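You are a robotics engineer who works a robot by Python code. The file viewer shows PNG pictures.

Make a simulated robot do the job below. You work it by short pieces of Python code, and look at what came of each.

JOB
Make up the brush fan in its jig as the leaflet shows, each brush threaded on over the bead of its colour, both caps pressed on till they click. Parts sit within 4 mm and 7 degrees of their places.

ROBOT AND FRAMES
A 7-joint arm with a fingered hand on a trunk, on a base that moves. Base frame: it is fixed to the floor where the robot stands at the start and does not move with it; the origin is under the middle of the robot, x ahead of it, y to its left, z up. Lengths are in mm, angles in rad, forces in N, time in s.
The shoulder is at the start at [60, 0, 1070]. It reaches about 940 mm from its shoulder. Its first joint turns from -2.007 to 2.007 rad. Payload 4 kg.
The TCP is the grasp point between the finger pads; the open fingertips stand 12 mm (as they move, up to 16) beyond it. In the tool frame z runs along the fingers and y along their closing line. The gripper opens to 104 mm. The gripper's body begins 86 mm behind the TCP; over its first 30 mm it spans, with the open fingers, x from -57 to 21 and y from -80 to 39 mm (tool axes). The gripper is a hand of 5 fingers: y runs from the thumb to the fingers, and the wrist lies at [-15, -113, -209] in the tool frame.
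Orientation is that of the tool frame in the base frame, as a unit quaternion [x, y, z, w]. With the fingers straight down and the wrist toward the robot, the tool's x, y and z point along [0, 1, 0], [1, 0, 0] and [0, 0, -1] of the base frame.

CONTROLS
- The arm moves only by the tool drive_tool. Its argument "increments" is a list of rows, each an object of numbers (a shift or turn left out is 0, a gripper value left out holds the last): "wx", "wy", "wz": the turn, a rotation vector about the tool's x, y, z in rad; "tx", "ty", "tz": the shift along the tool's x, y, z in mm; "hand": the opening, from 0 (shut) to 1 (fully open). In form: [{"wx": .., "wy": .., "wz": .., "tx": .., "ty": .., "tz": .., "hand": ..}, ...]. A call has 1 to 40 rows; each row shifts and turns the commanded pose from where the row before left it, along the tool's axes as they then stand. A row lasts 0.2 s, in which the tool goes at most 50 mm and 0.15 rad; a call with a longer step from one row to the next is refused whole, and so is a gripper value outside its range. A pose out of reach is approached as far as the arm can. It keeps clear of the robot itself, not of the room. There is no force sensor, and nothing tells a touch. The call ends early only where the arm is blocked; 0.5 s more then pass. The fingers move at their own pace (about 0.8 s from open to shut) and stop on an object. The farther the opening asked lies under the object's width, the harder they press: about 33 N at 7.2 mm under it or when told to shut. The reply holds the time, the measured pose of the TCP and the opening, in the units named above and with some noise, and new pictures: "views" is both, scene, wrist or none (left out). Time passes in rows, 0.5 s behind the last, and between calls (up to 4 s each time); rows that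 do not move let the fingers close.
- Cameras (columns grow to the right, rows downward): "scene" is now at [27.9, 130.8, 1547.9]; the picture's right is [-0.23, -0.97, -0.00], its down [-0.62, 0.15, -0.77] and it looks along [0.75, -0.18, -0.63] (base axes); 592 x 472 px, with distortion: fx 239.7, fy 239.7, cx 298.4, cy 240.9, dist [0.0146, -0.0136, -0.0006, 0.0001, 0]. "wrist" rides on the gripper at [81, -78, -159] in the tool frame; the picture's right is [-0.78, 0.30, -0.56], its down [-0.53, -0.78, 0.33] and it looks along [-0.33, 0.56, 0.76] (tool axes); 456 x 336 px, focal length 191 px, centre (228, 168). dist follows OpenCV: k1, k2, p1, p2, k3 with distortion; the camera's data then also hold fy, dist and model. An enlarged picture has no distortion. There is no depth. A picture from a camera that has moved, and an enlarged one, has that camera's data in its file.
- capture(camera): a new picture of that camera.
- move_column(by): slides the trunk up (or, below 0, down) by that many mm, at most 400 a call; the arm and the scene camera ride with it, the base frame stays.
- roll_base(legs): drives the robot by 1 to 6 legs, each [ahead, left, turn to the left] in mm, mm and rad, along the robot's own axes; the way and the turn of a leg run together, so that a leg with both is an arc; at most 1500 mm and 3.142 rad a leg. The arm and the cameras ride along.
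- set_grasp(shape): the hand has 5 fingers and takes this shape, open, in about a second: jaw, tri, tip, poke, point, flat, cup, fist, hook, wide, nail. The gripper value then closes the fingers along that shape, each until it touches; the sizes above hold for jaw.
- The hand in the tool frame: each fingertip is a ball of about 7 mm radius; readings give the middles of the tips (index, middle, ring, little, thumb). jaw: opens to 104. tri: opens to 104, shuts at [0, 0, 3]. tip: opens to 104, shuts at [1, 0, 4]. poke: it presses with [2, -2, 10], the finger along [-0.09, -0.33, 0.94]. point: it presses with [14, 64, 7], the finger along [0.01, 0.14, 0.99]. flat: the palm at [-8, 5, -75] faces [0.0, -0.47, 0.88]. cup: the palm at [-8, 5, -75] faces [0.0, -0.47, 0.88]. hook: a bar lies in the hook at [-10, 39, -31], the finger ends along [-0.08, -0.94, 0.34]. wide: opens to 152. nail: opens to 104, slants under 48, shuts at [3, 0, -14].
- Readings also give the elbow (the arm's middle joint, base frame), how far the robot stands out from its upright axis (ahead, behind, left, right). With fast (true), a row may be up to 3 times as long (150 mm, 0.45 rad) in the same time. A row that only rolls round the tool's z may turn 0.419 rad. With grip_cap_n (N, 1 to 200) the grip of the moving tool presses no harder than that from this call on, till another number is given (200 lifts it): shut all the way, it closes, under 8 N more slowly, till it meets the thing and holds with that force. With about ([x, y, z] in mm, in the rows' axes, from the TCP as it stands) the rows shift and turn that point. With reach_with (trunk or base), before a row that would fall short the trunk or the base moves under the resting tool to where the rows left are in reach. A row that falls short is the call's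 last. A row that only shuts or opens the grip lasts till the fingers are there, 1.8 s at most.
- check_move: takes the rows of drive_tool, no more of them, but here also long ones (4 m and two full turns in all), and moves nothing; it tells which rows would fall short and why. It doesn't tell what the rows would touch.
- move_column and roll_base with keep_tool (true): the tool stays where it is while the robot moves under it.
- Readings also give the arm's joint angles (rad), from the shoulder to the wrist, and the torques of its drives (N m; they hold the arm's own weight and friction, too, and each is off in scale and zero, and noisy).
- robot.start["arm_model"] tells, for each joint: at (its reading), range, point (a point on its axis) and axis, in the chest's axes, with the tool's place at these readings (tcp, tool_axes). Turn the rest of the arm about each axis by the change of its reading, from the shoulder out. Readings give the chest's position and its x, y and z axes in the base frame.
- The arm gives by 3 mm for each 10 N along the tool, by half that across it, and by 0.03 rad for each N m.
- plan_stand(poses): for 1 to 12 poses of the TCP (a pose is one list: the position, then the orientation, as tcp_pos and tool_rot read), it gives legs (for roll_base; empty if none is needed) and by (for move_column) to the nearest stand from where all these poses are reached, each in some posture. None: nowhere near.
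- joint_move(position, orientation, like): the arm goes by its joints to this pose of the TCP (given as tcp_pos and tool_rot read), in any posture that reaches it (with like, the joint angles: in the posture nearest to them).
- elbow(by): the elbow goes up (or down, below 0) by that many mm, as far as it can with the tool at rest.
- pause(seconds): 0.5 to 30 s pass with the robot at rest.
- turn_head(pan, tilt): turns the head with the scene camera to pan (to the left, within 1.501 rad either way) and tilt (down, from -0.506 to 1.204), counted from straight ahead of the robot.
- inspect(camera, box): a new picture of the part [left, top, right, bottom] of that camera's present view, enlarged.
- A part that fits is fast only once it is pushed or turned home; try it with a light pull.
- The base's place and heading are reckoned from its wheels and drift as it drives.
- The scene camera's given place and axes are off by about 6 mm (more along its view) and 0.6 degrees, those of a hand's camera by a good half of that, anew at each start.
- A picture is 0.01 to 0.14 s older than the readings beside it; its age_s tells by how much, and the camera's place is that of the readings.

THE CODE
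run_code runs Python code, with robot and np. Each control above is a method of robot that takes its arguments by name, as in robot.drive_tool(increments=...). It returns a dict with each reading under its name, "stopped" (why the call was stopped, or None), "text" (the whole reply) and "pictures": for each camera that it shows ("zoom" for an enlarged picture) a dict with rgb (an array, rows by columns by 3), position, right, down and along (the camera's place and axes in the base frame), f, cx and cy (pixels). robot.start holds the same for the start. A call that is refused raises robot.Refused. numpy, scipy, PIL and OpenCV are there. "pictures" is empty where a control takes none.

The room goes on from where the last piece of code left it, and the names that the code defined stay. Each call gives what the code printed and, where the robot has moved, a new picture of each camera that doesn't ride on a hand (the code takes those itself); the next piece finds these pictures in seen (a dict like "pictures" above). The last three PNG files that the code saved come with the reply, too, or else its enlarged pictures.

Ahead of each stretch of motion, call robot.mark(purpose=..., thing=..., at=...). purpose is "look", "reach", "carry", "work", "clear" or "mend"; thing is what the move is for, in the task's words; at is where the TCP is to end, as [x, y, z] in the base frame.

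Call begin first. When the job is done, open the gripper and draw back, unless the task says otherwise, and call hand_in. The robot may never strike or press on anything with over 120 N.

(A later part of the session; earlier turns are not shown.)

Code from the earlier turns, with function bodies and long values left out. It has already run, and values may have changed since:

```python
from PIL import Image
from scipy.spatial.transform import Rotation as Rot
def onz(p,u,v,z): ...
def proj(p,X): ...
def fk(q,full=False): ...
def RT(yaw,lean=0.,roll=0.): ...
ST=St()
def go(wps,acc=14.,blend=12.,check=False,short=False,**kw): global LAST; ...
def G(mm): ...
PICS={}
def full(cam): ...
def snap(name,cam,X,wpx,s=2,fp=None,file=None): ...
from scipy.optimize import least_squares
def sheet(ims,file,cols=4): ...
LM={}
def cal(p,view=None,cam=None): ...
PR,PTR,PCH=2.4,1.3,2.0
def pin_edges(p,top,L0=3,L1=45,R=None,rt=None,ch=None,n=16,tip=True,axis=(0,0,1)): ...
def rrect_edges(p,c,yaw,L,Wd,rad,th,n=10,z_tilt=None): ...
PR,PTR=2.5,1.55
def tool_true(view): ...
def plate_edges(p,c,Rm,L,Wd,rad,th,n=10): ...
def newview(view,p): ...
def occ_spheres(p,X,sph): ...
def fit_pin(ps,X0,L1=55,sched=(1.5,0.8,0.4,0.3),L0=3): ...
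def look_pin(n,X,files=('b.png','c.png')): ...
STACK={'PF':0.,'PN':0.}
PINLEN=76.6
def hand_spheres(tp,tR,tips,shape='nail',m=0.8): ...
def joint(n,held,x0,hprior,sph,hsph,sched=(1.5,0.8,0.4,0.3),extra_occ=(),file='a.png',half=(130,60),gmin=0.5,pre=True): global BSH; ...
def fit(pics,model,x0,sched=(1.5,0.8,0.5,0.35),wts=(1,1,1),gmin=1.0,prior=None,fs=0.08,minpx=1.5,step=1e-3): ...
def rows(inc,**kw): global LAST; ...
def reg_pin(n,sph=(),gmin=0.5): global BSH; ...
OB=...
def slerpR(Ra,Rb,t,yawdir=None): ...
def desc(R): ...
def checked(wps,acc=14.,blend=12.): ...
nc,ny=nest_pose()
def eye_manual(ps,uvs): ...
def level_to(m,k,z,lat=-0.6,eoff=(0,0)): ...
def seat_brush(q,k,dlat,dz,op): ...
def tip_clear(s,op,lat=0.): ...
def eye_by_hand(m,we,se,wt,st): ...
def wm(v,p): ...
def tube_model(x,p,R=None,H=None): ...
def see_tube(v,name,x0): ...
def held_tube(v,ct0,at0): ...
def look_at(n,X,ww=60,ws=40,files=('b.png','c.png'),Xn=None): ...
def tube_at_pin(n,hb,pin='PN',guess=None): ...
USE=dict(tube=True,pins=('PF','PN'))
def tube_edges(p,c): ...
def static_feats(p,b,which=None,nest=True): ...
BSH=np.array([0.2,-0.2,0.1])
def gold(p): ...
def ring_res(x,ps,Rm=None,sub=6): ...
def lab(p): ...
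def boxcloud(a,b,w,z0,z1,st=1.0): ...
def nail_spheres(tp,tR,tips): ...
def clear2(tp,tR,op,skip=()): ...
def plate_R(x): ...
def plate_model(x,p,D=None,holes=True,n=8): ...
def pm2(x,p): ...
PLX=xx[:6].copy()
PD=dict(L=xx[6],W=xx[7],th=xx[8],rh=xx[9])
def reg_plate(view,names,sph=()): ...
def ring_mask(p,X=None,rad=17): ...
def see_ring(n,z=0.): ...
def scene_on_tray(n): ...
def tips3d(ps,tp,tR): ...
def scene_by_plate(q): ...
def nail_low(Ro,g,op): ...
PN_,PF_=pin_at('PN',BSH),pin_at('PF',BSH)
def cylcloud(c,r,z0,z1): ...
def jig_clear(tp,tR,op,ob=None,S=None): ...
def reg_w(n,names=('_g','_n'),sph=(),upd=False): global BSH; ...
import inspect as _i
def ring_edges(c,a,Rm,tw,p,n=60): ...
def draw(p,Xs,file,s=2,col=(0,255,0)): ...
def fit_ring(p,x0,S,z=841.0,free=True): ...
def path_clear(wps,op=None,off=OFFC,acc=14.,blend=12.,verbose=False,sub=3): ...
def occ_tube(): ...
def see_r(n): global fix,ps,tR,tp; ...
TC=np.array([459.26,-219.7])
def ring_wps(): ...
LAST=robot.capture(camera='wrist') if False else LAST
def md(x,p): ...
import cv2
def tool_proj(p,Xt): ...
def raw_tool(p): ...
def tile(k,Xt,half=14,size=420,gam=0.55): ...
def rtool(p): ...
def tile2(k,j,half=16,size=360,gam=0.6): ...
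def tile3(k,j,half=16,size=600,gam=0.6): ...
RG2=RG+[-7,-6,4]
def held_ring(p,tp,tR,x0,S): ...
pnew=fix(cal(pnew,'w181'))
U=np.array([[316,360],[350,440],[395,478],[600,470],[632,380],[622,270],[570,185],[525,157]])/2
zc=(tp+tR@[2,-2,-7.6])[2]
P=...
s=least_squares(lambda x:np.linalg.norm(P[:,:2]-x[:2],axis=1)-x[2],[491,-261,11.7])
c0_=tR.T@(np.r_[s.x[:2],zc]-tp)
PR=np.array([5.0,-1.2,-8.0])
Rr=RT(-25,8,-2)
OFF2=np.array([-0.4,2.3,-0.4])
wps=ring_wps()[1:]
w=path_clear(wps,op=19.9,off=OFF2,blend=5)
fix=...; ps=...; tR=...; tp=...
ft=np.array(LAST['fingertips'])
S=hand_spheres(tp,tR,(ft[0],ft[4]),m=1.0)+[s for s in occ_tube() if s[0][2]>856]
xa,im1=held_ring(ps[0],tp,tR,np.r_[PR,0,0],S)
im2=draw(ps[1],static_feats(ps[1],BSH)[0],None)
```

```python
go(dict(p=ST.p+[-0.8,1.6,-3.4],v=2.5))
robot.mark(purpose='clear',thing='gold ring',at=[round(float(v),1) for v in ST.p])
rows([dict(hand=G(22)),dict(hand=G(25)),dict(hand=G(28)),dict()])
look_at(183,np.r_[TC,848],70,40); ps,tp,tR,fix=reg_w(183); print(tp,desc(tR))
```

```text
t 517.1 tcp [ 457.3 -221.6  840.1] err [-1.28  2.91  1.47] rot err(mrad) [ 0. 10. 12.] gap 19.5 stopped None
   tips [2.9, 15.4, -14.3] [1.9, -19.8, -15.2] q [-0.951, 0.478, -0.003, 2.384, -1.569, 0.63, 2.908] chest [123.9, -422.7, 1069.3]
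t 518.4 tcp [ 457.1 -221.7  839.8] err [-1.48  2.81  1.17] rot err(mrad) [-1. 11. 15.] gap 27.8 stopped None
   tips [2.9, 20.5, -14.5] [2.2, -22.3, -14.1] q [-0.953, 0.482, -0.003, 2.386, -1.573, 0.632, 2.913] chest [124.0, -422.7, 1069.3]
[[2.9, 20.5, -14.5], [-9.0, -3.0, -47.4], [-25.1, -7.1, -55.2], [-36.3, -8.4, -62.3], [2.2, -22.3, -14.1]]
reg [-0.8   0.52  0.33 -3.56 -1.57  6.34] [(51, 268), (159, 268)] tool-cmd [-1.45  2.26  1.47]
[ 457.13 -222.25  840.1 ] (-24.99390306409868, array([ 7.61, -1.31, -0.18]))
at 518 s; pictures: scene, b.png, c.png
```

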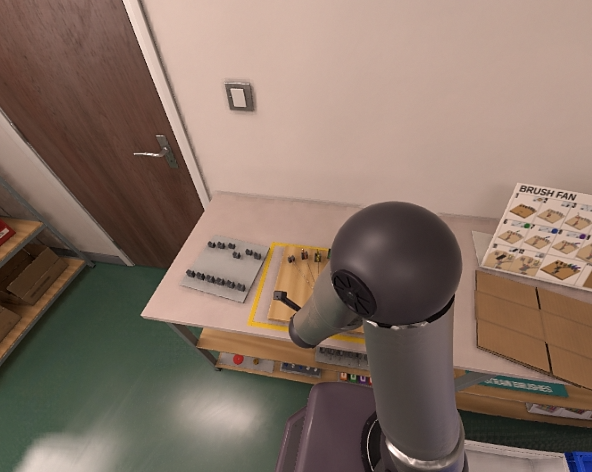

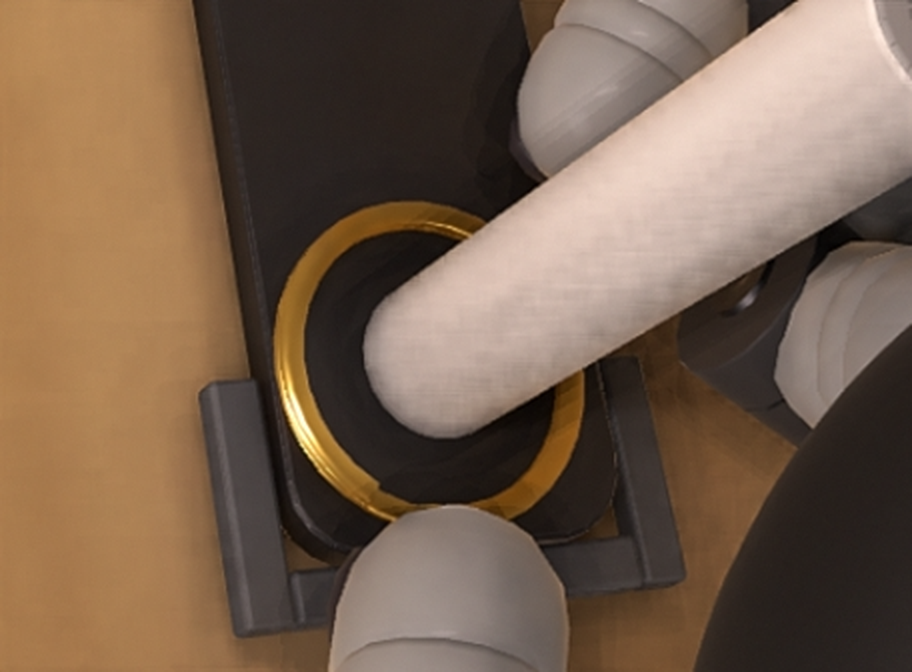

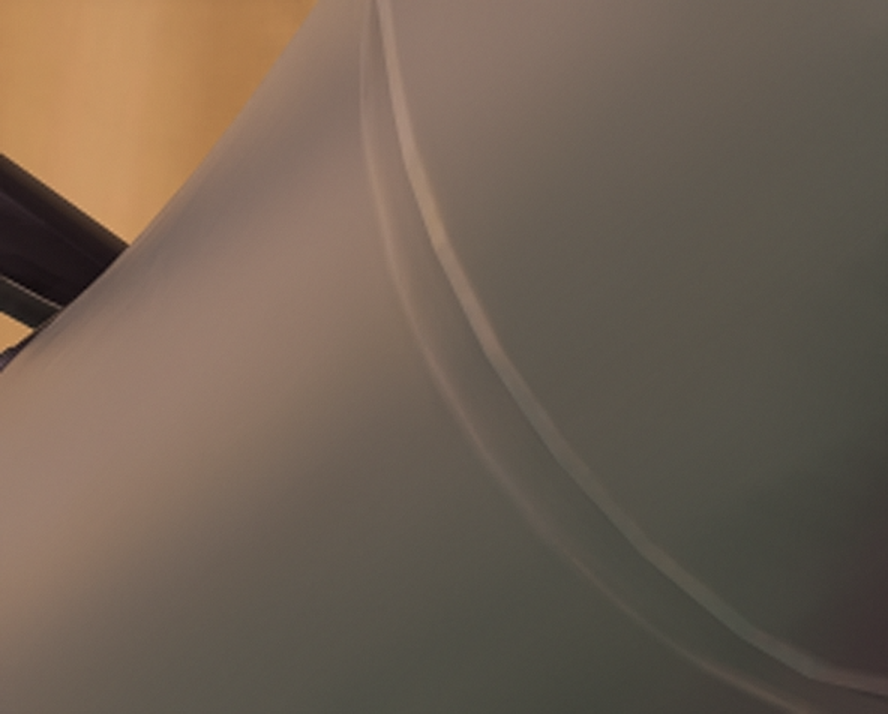

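```python
ft=np.array(LAST['fingertips']); S=hand_spheres(tp,tR,(ft[0],ft[4]),m=1.0)+[s for s in occ_tube() if s[0][2]>852]
x,X=fit_ring(ps[0],np.r_[TC+[-1.2,1.0],11.6,1.05],S,z=845.3,free=True); im1=draw(ps[0],X,None); print('offset from pin axis',x[:2]-PN_[:2])
im2=draw(ps[1],static_feats(ps[1],BSH)[0],None); sheet([im1,im2],'a.png',2)
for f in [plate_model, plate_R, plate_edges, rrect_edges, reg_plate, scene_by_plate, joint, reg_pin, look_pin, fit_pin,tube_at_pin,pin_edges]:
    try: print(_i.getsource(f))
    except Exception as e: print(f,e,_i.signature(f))
print(PLX,PD,USE,STACK,PINLEN,LM.keys())
```

```text
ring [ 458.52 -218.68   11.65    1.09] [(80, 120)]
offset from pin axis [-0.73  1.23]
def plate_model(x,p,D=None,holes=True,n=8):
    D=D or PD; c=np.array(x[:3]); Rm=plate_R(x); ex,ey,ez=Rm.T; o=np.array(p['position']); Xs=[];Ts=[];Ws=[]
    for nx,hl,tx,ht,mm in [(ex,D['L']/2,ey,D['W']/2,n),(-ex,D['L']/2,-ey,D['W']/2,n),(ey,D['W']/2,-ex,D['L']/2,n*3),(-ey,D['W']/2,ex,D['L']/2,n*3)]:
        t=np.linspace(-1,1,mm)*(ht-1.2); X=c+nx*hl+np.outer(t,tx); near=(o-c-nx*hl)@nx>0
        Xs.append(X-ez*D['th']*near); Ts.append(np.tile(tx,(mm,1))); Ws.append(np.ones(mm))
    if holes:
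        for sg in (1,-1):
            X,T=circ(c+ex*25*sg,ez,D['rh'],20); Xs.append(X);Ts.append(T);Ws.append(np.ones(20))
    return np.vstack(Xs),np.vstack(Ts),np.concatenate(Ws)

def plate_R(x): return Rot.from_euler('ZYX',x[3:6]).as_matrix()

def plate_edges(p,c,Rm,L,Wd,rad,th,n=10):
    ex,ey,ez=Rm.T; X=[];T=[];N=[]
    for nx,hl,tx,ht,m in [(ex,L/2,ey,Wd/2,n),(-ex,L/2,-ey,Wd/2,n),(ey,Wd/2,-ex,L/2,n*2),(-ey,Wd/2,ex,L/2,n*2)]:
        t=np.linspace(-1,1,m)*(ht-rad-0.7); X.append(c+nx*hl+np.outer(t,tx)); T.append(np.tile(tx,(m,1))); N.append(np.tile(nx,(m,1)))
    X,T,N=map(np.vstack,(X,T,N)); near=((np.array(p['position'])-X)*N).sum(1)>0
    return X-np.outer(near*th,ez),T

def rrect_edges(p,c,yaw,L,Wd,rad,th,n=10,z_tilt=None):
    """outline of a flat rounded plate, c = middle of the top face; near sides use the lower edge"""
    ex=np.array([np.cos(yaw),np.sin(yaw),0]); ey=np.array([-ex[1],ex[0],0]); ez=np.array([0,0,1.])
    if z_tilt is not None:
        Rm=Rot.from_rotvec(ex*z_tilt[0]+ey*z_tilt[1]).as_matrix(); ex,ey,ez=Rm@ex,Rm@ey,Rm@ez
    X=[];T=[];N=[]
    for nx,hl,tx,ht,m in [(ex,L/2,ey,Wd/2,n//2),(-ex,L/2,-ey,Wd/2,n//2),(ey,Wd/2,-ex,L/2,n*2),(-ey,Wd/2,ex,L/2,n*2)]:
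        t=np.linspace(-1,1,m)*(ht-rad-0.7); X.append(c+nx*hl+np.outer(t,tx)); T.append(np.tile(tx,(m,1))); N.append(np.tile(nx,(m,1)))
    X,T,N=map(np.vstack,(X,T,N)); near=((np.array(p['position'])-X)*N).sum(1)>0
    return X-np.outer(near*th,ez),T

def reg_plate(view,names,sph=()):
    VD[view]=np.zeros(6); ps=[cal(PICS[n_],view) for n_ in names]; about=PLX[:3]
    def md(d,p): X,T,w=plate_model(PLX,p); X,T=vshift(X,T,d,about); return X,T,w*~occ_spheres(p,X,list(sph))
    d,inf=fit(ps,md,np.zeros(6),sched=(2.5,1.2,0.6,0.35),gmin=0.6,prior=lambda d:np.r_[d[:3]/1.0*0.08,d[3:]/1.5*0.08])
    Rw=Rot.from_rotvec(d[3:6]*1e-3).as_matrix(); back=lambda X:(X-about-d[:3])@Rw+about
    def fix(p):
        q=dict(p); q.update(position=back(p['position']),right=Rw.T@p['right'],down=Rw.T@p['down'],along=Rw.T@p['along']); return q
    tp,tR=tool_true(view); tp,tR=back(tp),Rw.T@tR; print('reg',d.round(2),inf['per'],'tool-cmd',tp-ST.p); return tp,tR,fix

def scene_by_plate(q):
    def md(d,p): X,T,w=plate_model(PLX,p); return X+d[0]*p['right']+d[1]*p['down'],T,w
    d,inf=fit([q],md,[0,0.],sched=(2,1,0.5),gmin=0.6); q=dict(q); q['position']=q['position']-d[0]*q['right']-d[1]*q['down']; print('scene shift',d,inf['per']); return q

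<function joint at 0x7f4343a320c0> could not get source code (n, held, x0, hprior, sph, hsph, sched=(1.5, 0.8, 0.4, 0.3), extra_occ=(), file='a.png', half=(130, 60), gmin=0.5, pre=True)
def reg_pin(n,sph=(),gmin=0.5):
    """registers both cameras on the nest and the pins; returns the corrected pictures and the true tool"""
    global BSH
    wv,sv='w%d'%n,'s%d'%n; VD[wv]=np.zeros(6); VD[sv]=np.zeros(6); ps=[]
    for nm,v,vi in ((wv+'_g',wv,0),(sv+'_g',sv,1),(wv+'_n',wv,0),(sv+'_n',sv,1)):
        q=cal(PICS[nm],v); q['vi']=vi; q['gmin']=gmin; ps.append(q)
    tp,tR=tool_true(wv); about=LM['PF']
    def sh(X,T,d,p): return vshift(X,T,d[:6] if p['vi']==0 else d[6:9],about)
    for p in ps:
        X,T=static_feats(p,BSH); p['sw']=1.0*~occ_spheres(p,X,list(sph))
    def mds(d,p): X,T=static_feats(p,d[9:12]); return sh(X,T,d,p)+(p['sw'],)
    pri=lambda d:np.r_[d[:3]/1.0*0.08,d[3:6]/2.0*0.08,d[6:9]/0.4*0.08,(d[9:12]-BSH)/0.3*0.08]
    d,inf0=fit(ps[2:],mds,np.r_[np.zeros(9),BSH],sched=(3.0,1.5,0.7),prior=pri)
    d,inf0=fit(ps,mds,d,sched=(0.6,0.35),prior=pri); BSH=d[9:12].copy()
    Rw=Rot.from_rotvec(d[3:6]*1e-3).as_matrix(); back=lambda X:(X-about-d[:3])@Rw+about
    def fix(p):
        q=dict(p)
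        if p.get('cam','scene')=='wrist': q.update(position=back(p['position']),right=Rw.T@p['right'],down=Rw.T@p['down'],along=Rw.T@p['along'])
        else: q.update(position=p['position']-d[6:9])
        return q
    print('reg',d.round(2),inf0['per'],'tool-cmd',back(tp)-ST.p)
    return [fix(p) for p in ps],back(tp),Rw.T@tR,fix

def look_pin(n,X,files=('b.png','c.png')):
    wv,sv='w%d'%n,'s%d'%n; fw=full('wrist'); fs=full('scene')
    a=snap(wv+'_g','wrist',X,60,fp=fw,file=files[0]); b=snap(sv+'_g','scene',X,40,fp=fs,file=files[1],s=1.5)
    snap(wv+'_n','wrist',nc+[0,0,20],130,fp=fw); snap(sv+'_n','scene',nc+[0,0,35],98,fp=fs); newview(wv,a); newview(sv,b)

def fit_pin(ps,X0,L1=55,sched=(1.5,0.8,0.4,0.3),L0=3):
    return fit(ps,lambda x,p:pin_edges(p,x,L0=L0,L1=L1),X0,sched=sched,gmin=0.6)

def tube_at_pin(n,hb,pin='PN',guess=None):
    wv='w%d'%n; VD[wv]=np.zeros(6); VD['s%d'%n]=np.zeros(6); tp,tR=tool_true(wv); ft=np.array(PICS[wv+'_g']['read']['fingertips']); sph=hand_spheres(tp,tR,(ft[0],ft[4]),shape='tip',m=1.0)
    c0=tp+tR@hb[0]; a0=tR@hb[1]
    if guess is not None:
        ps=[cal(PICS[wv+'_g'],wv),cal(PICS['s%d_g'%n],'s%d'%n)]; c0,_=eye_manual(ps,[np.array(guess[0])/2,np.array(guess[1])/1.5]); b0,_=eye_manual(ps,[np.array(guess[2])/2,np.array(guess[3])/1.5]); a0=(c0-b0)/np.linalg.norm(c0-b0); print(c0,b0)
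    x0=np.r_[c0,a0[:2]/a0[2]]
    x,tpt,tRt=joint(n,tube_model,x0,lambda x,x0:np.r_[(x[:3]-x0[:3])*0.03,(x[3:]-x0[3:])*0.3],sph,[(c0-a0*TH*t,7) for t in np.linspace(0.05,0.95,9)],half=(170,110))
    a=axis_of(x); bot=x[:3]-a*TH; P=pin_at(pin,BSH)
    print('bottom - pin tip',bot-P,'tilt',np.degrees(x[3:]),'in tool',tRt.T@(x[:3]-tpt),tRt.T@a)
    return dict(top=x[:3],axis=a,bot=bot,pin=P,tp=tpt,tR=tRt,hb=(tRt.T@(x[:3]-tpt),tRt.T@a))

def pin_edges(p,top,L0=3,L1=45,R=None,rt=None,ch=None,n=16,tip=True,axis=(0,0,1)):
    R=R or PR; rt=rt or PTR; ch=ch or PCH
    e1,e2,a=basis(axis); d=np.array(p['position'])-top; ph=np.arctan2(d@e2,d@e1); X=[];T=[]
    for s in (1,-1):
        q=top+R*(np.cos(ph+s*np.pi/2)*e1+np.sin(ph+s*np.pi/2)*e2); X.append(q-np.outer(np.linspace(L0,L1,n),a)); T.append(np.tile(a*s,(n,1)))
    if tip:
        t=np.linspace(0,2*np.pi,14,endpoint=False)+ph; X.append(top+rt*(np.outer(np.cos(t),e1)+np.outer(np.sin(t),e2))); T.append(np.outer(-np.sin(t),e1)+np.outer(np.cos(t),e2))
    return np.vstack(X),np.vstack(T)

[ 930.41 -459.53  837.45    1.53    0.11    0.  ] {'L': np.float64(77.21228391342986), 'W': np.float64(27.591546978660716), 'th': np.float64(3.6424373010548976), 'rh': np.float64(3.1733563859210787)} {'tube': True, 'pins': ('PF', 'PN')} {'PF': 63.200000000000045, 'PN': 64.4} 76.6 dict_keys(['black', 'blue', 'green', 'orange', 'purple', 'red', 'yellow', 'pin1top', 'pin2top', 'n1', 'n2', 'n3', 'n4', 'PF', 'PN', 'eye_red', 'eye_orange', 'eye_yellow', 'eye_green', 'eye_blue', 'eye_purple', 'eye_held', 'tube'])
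at 518 s; pictures: a.png
```

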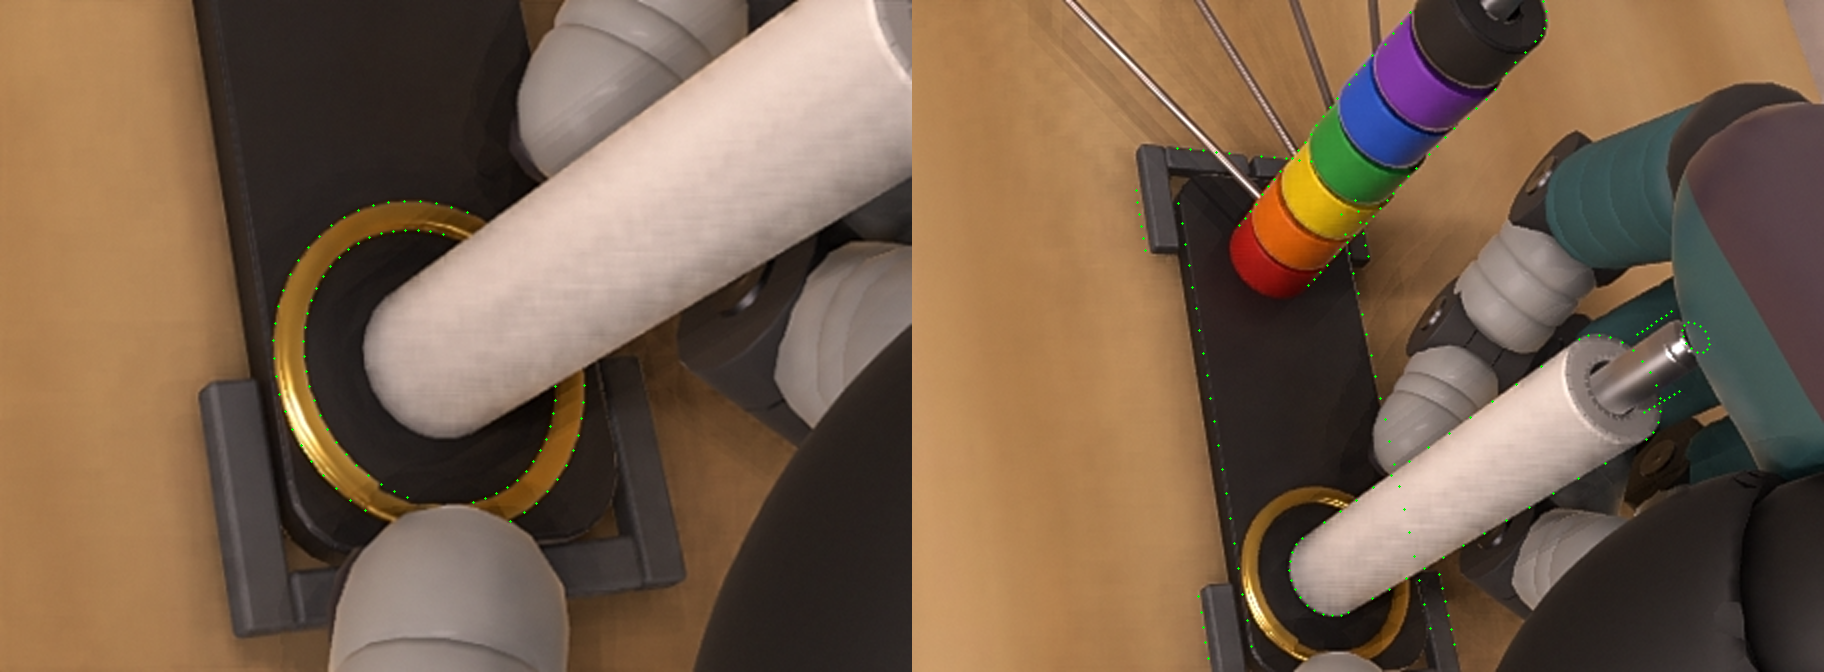

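```python
import types
mine=['PR','PT','TC','YW','RG','RG2','OFFC','OFF2','Rn','Rr','pk','tubes','S','U','P','s','x','X','ks','sel','cand','w','z','r','ok','g0','g1','sp','zc','xa','xb_','c0_','x2','x3','ft','tips','pz','pA','pnew','im1','im2','Xs','wps','rws','sts','out','c','C','zl','op','zr','ln','yaw','j','k','p','f','d','u','sc','sg','nrm','Hh','Ww','tp_','tR_','fw','fs','md','inf']
def names(co):
    s=set(co.co_names)
    for c_ in co.co_consts:
        if isinstance(c_,types.CodeType): s|=names(c_)
    return s
use={}
for k_,f_2 in list(globals().items()):
    if isinstance(f_2,types.FunctionType) and f_2.__globals__ is globals():
        for n_ in names(f_2.__code__)&set(mine): use.setdefault(n_,[]).append(k_)
for n_,v in use.items(): print(n_,v[:12])
print(PTR,PCH)
```

```text
PT ['fk']
p ['plan', 'report', 'go', 'grip', 'snap', 'tiles', 'cmd_for', 'servo_base', 'base_to', 'repose', 'joint', 'align_cmd']
x ['bundle', 'init_base', 'regview', 'wm', 'ring_fit', 'see_ring', 'scene_on_tray']
PR ['pin_edges', 'f', 'ring_wps']
s ['wm']
k ['wm']
Rr ['to_rack', 'down_brush', 'head_goal', 'to_head', 'tip_clear', 'ring_wps']
RG ['see_r']
TC ['ring_wps']
OFF2 ['ring_wps']
1.55 2.0
at 518 s; pictures: none, as the robot has not moved
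```

```python
am=robot.start['arm_model']; print(am if not isinstance(am,dict) else {k_:(v if k_!='joints' else v[:2]) for k_,v in am.items()})
PRING=np.array([5.0,-1.2,-8.0]); PR=2.5
ps,tp,tR,fix=reg_w(174)
x,inf=fit(ps,lambda x,p:pin_edges(p,x[:3],L0=3,L1=8.2,R=x[3],n=10),np.r_[PN_,2.5],sched=(0.6,0.4,0.3),gmin=0.6,prior=lambda x:(x[2]-PN_[2])*1.0); print(x,PN_,inf['per'])
ps,tp,tR,fix=reg_w(183); draw(ps[1],static_feats(ps[1],BSH)[0],'a.png'); print(tp,desc(tR))
```

```text
{'at': [1.52856, 0.42202, 0.15481, 1.2514, 0.58207, 1.37846, -1.4776], 'range': [[-1.95477, 1.95477], [-0.31416, 2.70526], [-2.56563, 2.56563], [0.03491, 2.6529], [-2.86234, 2.86234], [-2.00713, 2.00713], [-3.00197, 3.00197]], 'point': [[59.8, 0.8, -99.9], [59.7, 0.9, 0.1], [61.5, -42.0, 96.0], [65.7, -142.1, 319.5], [86.7, -251.5, 308.7], [131.4, -484.2, 285.6], [173.5, -484.2, 229.7]], 'axis': [[0.0003, -0.0009, -1.0], [0.9991, 0.0422, 0.0002], [0.017, -0.4085, 0.9126], [0.9812, 0.1822, 0.0633], [0.1878, -0.9774, -0.097], [0.7954, 0.0934, 0.5989], [0.6015, -0.0007, -0.7988]], 'slides': [False, False, False, False, False, False, False], 'tcp': [244.8, -469.3, 76.3], 'tool_axes': [[0.0001, 1.0, -0.0008], [1.0, -0.0001, -0.0003], [-0.0003, -0.0008, -1.0]]}
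reg [ 0.06  0.98 -0.39  0.64 -2.04  5.32] [(52, 268), (138, 268)] tool-cmd [ 38.15 -30.2   -0.8 ]
[ 459.02 -219.67  920.83    2.46] [ 459.25 -219.91  920.83] [(29, 34), (32, 34)]
reg [-0.78  0.56  0.37 -4.01 -0.84  5.76] [(51, 268), (167, 268)] tool-cmd [-1.4   2.23  1.39]
[ 457.17 -222.28  840.02] (-24.9613208235663, array([ 7.65, -1.34, -0.18]))
at 518 s; pictures: a.png
```

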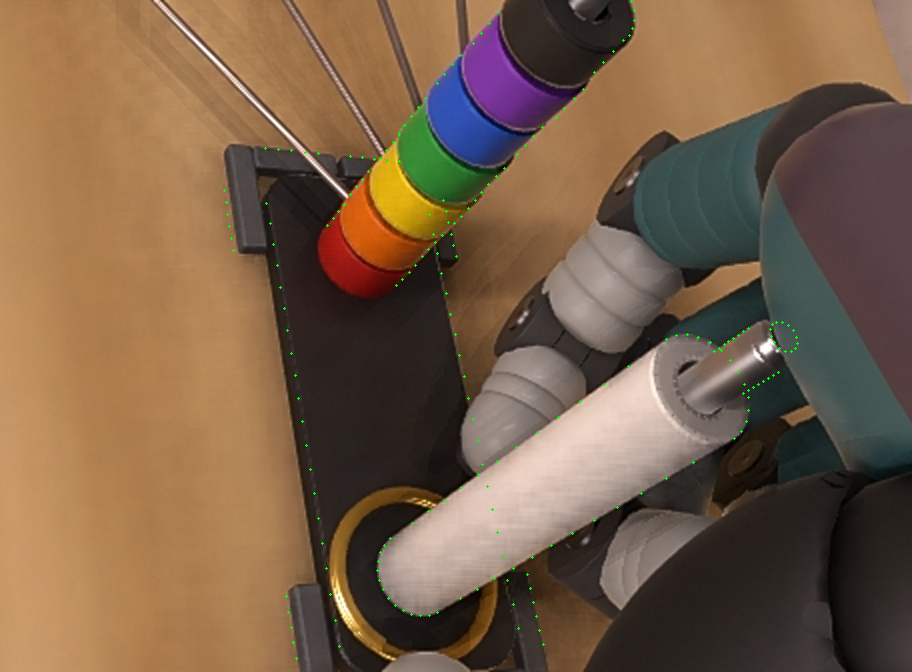

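```python
PT=np.array(am['point'],float)
Rp=plate_R(PLX); Rg=np.stack([Rp[:,0],-Rp[:,1],-Rp[:,2]],1)@Rot.from_euler('X',-1,degrees=True).as_matrix(); print(desc(Rg))
PPL=np.array([2.4,-1.0,-11.7]); gp=PLX[:3]-Rg@PPL; print(gp,clear2(gp,Rg,38,skip=()),clear2(gp,Rg,38,skip=('plate',)),list(OB))
OFT=np.array([1,6,-4.]); R0=ST.R.copy(); p0=ST.p.copy()
up=[dict(p=p0+[0,0,12],v=8.),dict(p=p0+[0,-0.5,82],v=20.)]
tr=[dict(p=np.array([490,-250,950.]),R=slerpR(R0,Rg,0.15),v=30.),dict(p=np.array([720,-365,960.]),R=slerpR(R0,Rg,0.7),hand=G(36)),dict(p=gp-OFT+[-25,10,60],R=Rg,hand=G(40)),dict(p=gp-OFT+[0,0,22],v=14.)]
path_clear(up+tr[:2],off=np.array([-1.0,2.2,0.]),blend=8); ok=checked(up+tr,blend=8)
```

```text
(-2.1092571088549525, array([-6.3 , -0.75,  0.08]))
[ 931.42 -463.24  826.1 ] ('plate', 4.5, 1.6) ('rail1', 20.7, 1.6) ['plate', 'rail1', 'rail2', 'rails3', 'cap1', 'cap2', 'peg']
15 rows {'tube': 1.6, 'pn': 5.2, 'stack': 12.5, 'pf': 17.2, 'wires': 18.0}
23 rows: every row is in reach
at 518 s; pictures: scene
```

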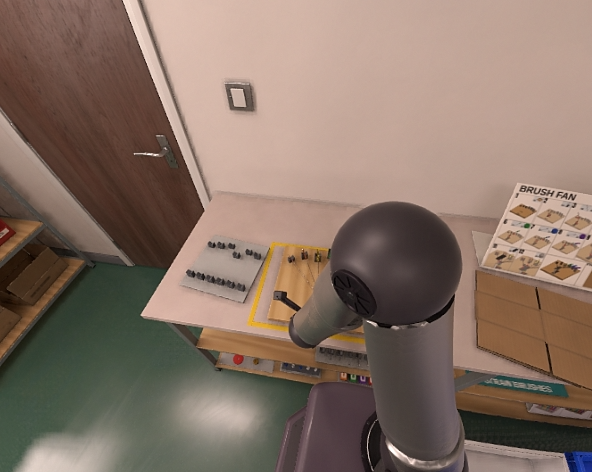

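```python
robot.mark(purpose='clear',thing='gold ring',at=[round(float(v),1) for v in up[-1]['p']])
go(up,blend=8)
robot.mark(purpose='reach',thing='top plate',at=[round(float(v),1) for v in gp])
go(tr,blend=12)
def look_plate(n,X,ww=110,ws=34):
    wv,sv='w%d'%n,'s%d'%n; fw=full('wrist'); fs=full('scene')
    a=snap(wv+'_g','wrist',X,ww,fp=fw,file='b.png'); b=snap(sv+'_g','scene',X,ws,fp=fs,file='c.png',s=1.5); newview(wv,a); newview(sv,b); return fw,fs
fw,fs=look_plate(184,PLX[:3])
tp,tR=tool_true('w184'); ft=np.array(LAST['fingertips']); S=hand_spheres(tp,tR,(ft[0],ft[4]),m=1.5)
tp,tR,fix=reg_plate('w184',['w184_g'],S); print(desc(tR),'plate in tool',tR.T@(PLX[:3]-tp),ft[[0,4]])
q=fix(cal(PICS['w184_g'],'w184')); draw(q,plate_model(PLX,q)[0],'a.png')
```

```text
t 520.2 tcp [ 455.5 -220.4  921.7] err [-3.08  4.61  1.07] rot err(mrad) [-2. 11.  5.] gap 27.8 stopped None
   tips [2.9, 20.5, -14.5] [2.2, -22.3, -14.1] q [-0.908, 0.176, 0.052, 2.37, -1.166, 0.714, 2.41] chest [123.8, -422.9, 1069.3]
t 525.3 tcp [ 929.6 -462.   848.8] err [-0.82  7.24 -3.3 ] rot err(mrad) [ 4. 10.  6.] gap 40.5 stopped None
   tips [1.2, 27.5, -13.8] [2.1, -27.1, -14.7] q [0.192, 1.161, 0.321, 0.894, -0.653, 0.51, 0.323] chest [126.2, -423.7, 1071.2]
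reg [-0.18  1.49  0.43 -0.12  0.77 -0.05] [(65, 104)] tool-cmd [-0.33  6.17 -3.26]
(-1.5638805911128812, array([-6.27, -0.2 ,  0.02])) plate in tool [ 4.77  0.17 10.93] [[  1.2  27.5 -13.8]
 [  2.1 -27.1 -14.7]]
at 525 s; pictures: scene, b.png, c.png, a.png
```

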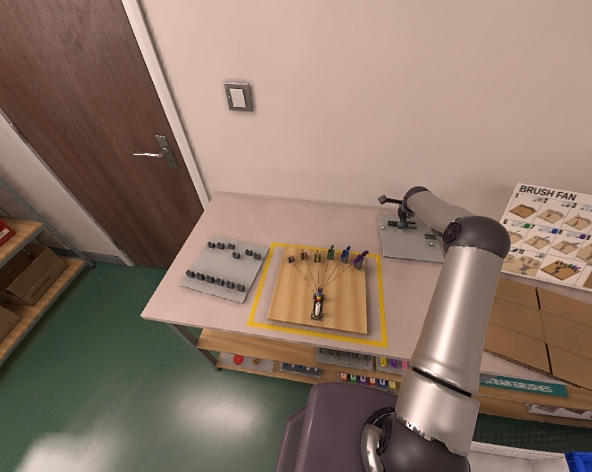

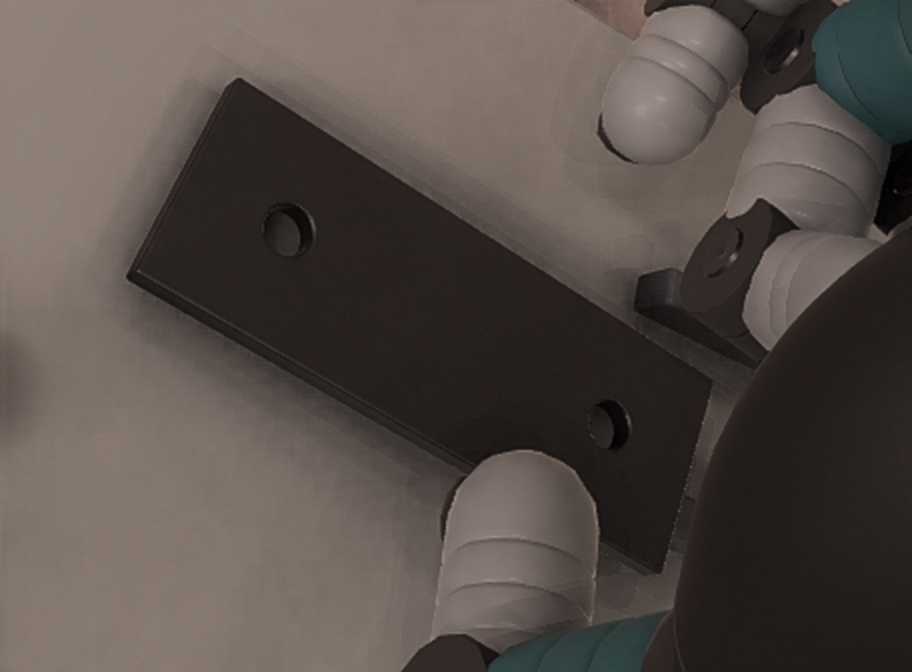

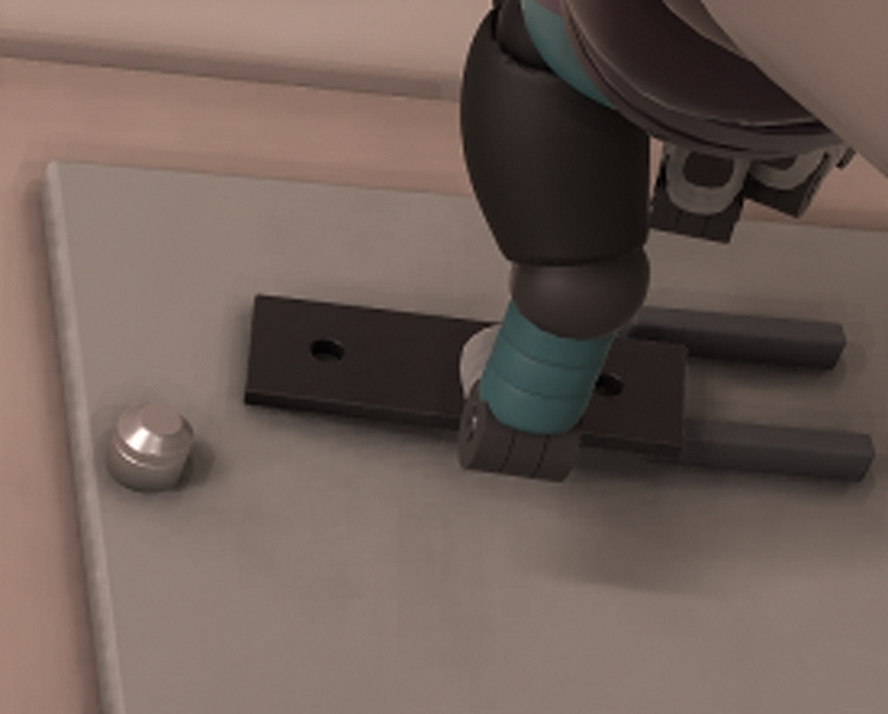

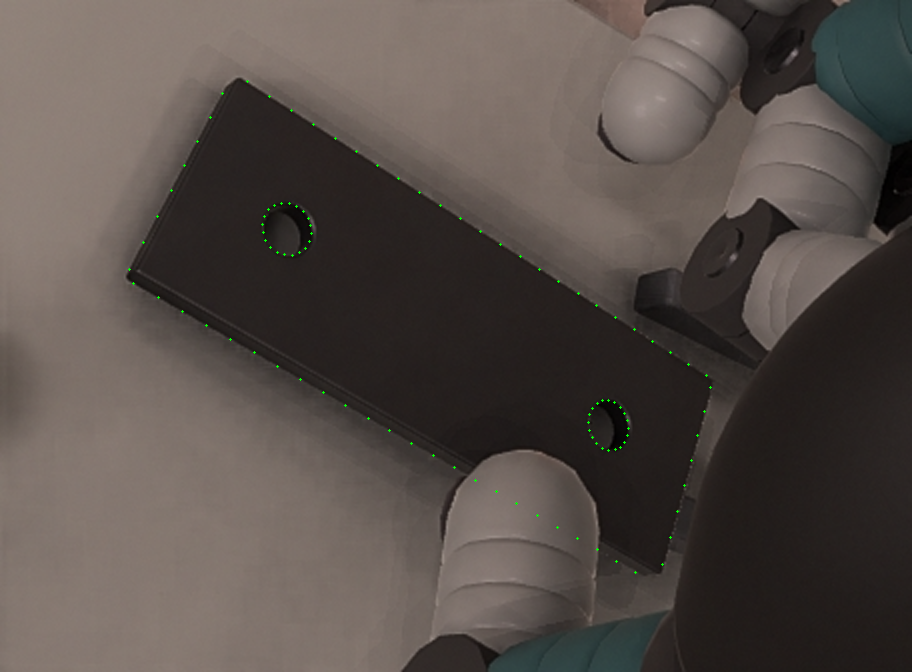

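```python
qs=cal(PICS['s184_g'],'s184'); qw=q
def mdp(x,p):
    D=dict(L=x[6],W=x[7],th=x[8],rh=x[9]); X,T,w=plate_model(x[:6],p,D)
    if p is qs: X=X+x[10]*p['right']+x[11]*p['down']
    return X,T,w*p['ow']
for p in (qs,qw): p['gmin']=0.5; p['ow']=1.0*~occ_spheres(p,plate_model(PLX,p)[0],hand_spheres(tp,tR,(ft[0],ft[4]),m=2.0))
x0=np.r_[PLX,PD['L'],PD['W'],PD['th'],PD['rh'],0,0]
x,inf=fit([qw,qs],mdp,x0,sched=(2,1,0.5,0.3),prior=lambda x:np.r_[(x[:3]-PLX[:3])*0.05,(x[10:])*0.02]); print(x.round(3),np.degrees(x[3:6]),inf['per'],inf['sd'].round(3))
ims=[draw(p,mdp(x,p)[0][p['ow']>0],None,s=2 if p is qw else 1.5) for p in (qw,qs)]; ims[1]=cv2.resize(ims[1],(int(ims[1].shape[1]*672/ims[1].shape[0]),672)); Image.fromarray((255*(np.hstack(ims)/255.)**0.6).astype(np.uint8)).save('a.png')
snap('s184_n','scene',nc+[0,0,35],60,fp=fs,file='b.png',s=1.5); snap('s184_f','scene',np.array([600,-200,870.]),130,fp=fs,file='c.png',s=1.5)
```

```text
[ 930.48 -459.72  837.35    1.53    0.11   -0.     77.47   27.45    3.85    3.12    0.      0.13] [87.87  6.27 -0.07] [(62, 104), (73, 104)] [0.13 0.13 0.28 0.   0.   0.01 0.07 0.1  0.08 0.02 0.06 0.14]
at 525 s; pictures: a.png, b.png, c.png
```

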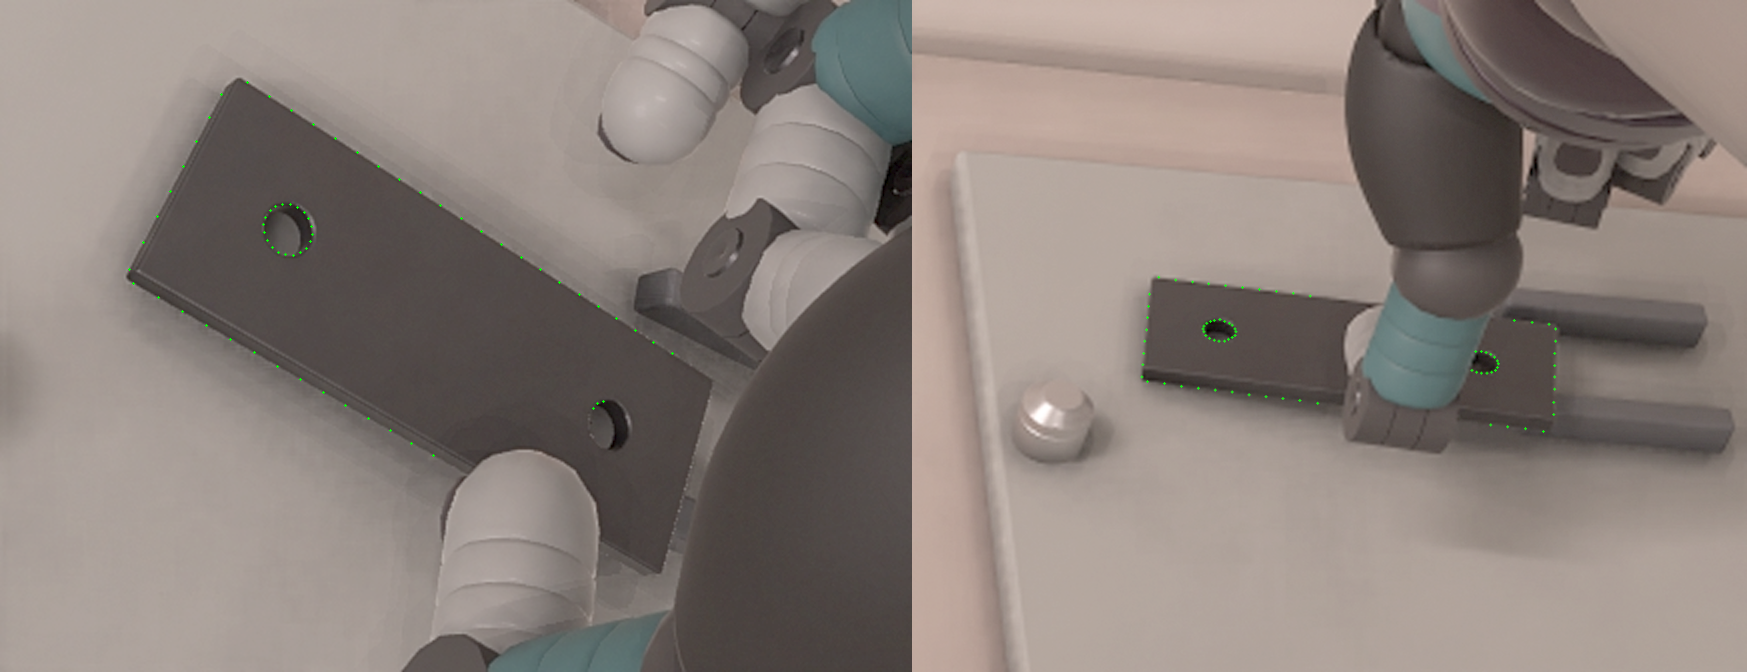

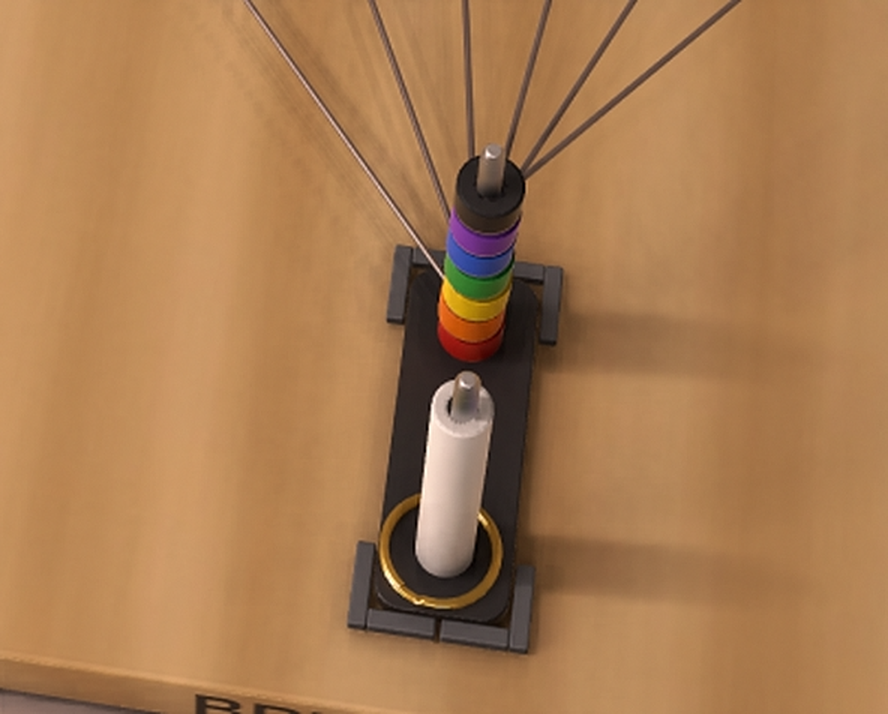

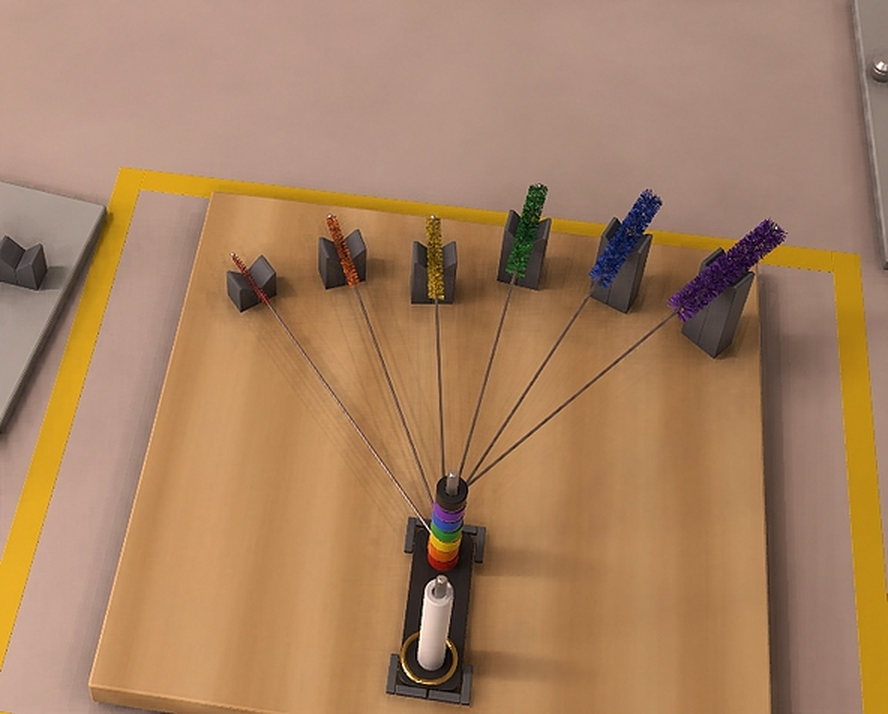

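```python
CAP1=np.array([897,-402.6,838.]); CAP2=np.array([854.2,-582.7,838.])
snap('w184_cap1','wrist',CAP1,40,fp=fw); snap('s184_cap1','scene',CAP1,14,fp=fs); snap('s184_cap2','scene',CAP2,14,fp=fs)
FIX184=fix
PPL=np.array([2.4,-0.7,-12.2]); d=tR.T@(PLX[:3]-tp)-PPL; dw=tR@d; print(dw)
Rn=Rot.from_euler('z',-0.4,degrees=True).as_matrix()@ST.R
go([dict(p=ST.p+dw+[0,0,8],R=Rn,hand=G(37),v=10.),dict(p=ST.p+dw,v=5.)],blend=2)
fw,fs=look_plate(185,PLX[:3]); snap('w185_cap1','wrist',CAP1,40,fp=fw)
tp,tR=tool_true('w185'); ft=np.array(LAST['fingertips']); S=hand_spheres(tp,tR,(ft[0],ft[4]),m=1.5)
tp,tR,fix=reg_plate('w185',['w185_g'],S); print(desc(tR),'plate in tool',tR.T@(PLX[:3]-tp),ft[[0,4]])
q=fix(cal(PICS['w185_g'],'w185')); draw(q,plate_model(PLX,q)[0],'a.png'); FIX185=fix
```

```text
[  0.95  -0.2  -23.25]
t 526.6 tcp [ 931.6 -462.9  825.8] err [ 0.23  6.54 -3.05] rot err(mrad) [ 3. 11.  4.] gap 37.2 stopped None
   tips [1.2, 25.3, -13.5] [0.9, -26.0, -15.0] q [0.178, 1.203, 0.297, 0.874, -0.656, 0.485, 0.344] chest [126.2, -423.7, 1071.2]
reg [-1.24 -0.23  1.2   0.76 -0.13 -1.03] [(52, 104)] tool-cmd [ 0.27  6.11 -1.6 ]
(-2.148326822509103, array([-6.26, -0.15,  0.02])) plate in tool [  2.61  -1.35 -10.55] [[  1.2  25.3 -13.5]
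 [  0.9 -26.  -15. ]]
at 527 s; pictures: scene, b.png, c.png, a.png
```

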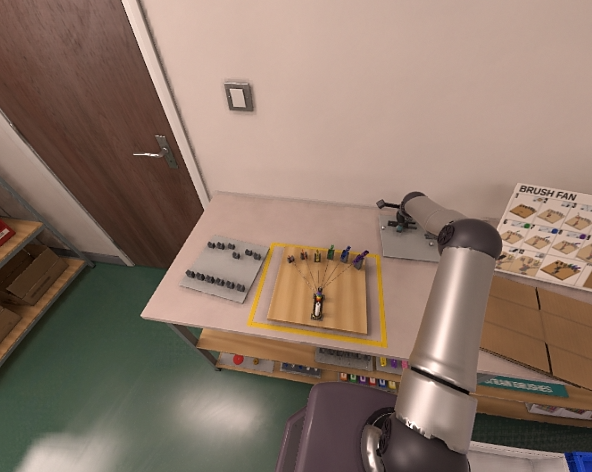

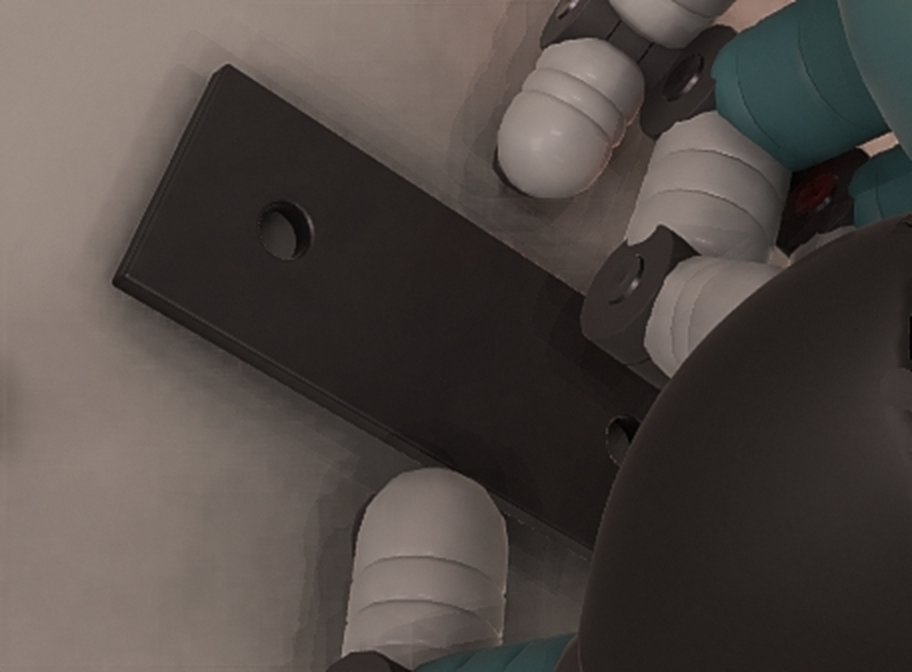

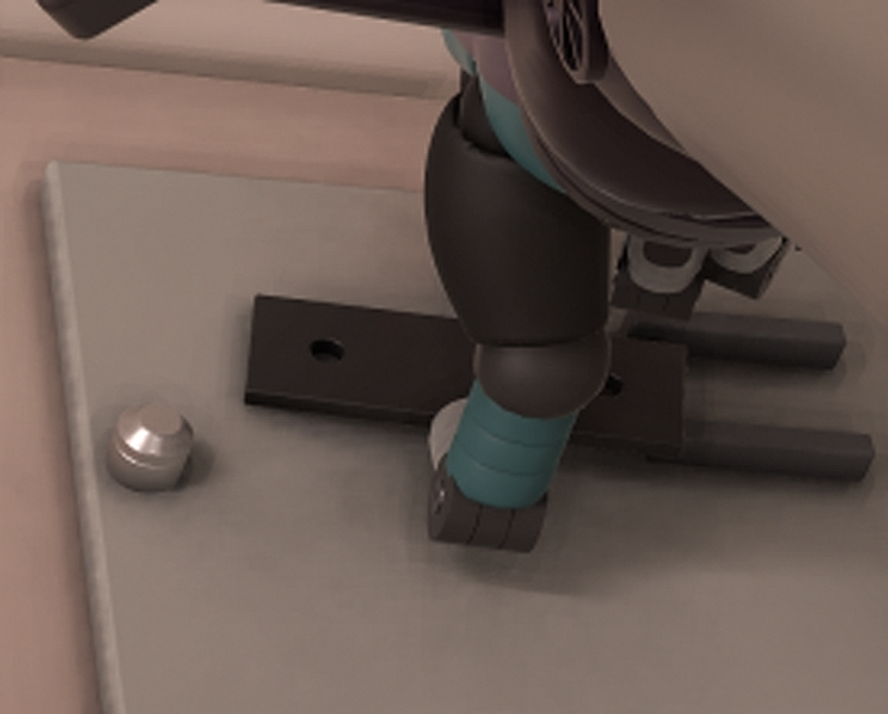

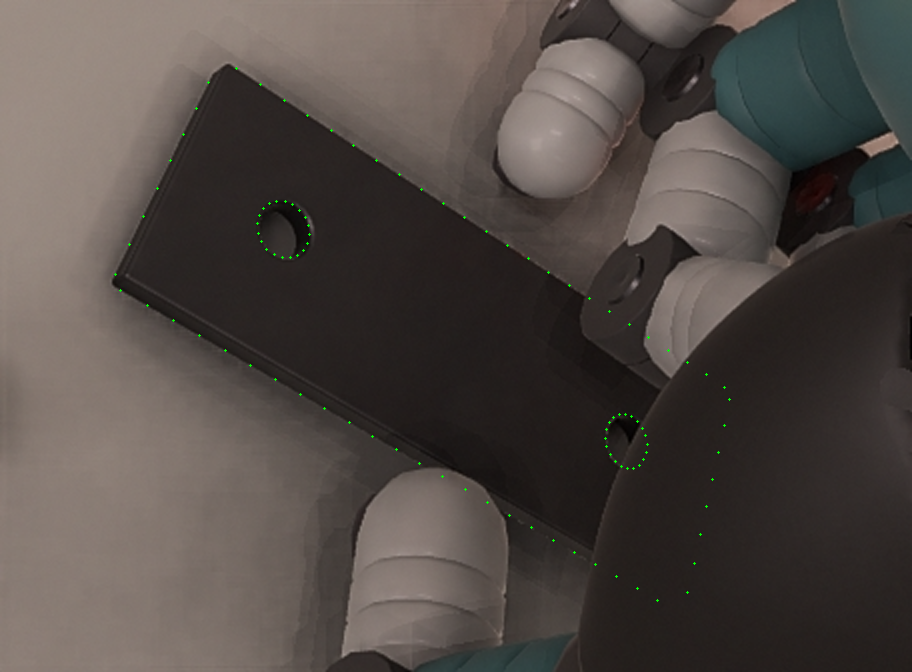

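```python
r4,r5=PICS['w184_g']['read'],PICS['w185_g']['read']
a4,a5=fk(r4['joint angles'])[0],fk(r5['joint angles'])[0]; print('fk diff',a5-a4)
s4,s5=scene_by_plate(cal(PICS['s184_g'],'s184')),scene_by_plate(cal(PICS['s185_g'],'s185'))
g4=cv2.cvtColor(s4['rgb'],cv2.COLOR_RGB2GRAY); g5=cv2.cvtColor(s5['rgb'],cv2.COLOR_RGB2GRAY)
tp4,tR4,_=reg_plate('w184',['w184_g'],())
for nm,box,Xt in (('knuckle',(300,262,392,325),[0,-50,-18]),('base',(335,165,440,232),[3,-42,-55])):
    l,t,r_,b=box; res=cv2.matchTemplate(g5,g4[t:b,l:r_],cv2.TM_CCOEFF_NORMED); _,mx,_,loc=cv2.minMaxLoc(res); du=np.array(loc)-[l,t]
    X4=tp4+tR4@Xt; u4=proj(s4,X4); dth=tR4@np.array([-1.2,1.1,-0.3])*(1 if nm=='knuckle' else 0.3)
    for dz in (-23.25,-21.6): print(nm,round(mx,2),du,dz,(proj(s5,X4+[0.95,-0.2,dz]+dth)-u4).round(1))
```

```text
fk diff [  2.09  -0.15 -22.25]
scene shift [0.11 0.2 ] [(79, 104)]
scene shift [0.06 0.23] [(72, 104)]
reg [-0.24  1.52  0.55 -0.73  1.03 -0.41] [(90, 104)] tool-cmd [-1.22  6.33 19.87]
knuckle 0.76 [-22  48] -23.25 [-21.2  53.4]
knuckle 0.76 [-22  48] -21.6 [-19.3  49.3]
base 0.56 [-142  108] -23.25 [-25.5  59.1]
base 0.56 [-142  108] -21.6 [-23.6  54.8]
at 527 s; pictures: none, as the robot has not moved
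```

```python
rows([dict(tx=0.,ty=-0.6,tz=1.7),dict(),dict(hand=0.0)],grip_cap_n=6)
robot.mark(purpose='carry',thing='top plate',at=[484,-217,900])
go(dict(p=ST.p+[0,0,14],v=6.))
Xp=PLX[:3]+[0,0,13]
fw,fs=look_plate(186,Xp)
tp,tR=tool_true('w186'); ft=np.array(LAST['fingertips']); print(desc(tR),ft[[0,4]])
```

```text
t 528.6 tcp [ 930.4 -464.2  824.9] err [-0.39  5.4  -2.25] rot err(mrad) [ 3. 11.  4.] gap 22.7 stopped None
   tips [2.8, 18.2, -14.9] [2.1, -19.9, -14.8] q [0.18, 1.203, 0.295, 0.878, -0.656, 0.48, 0.344] chest [125.9, -423.7, 1071.2]
[[2.8, 18.2, -14.9], [-9.2, -3.9, -53.2], [-24.6, -8.1, -61.0], [-36.1, -7.4, -67.0], [2.1, -19.9, -14.8]]
t 529.7 tcp [ 932.3 -462.2  838.7] err [ 1.51  7.4  -2.45] rot err(mrad) [ 3. 11.  4.] gap 20.9 stopped None
   tips [2.9, 17.0, -13.8] [1.7, -20.4, -13.9] q [0.182, 1.183, 0.304, 0.878, -0.649, 0.501, 0.333] chest [126.2, -423.8, 1071.2]
(-2.152272475948411, array([-6.2 , -0.31,  0.03])) [[  2.9  17.  -13.8]
 [  1.7 -20.4 -13.9]]
at 530 s; pictures: scene, b.png, c.png
```

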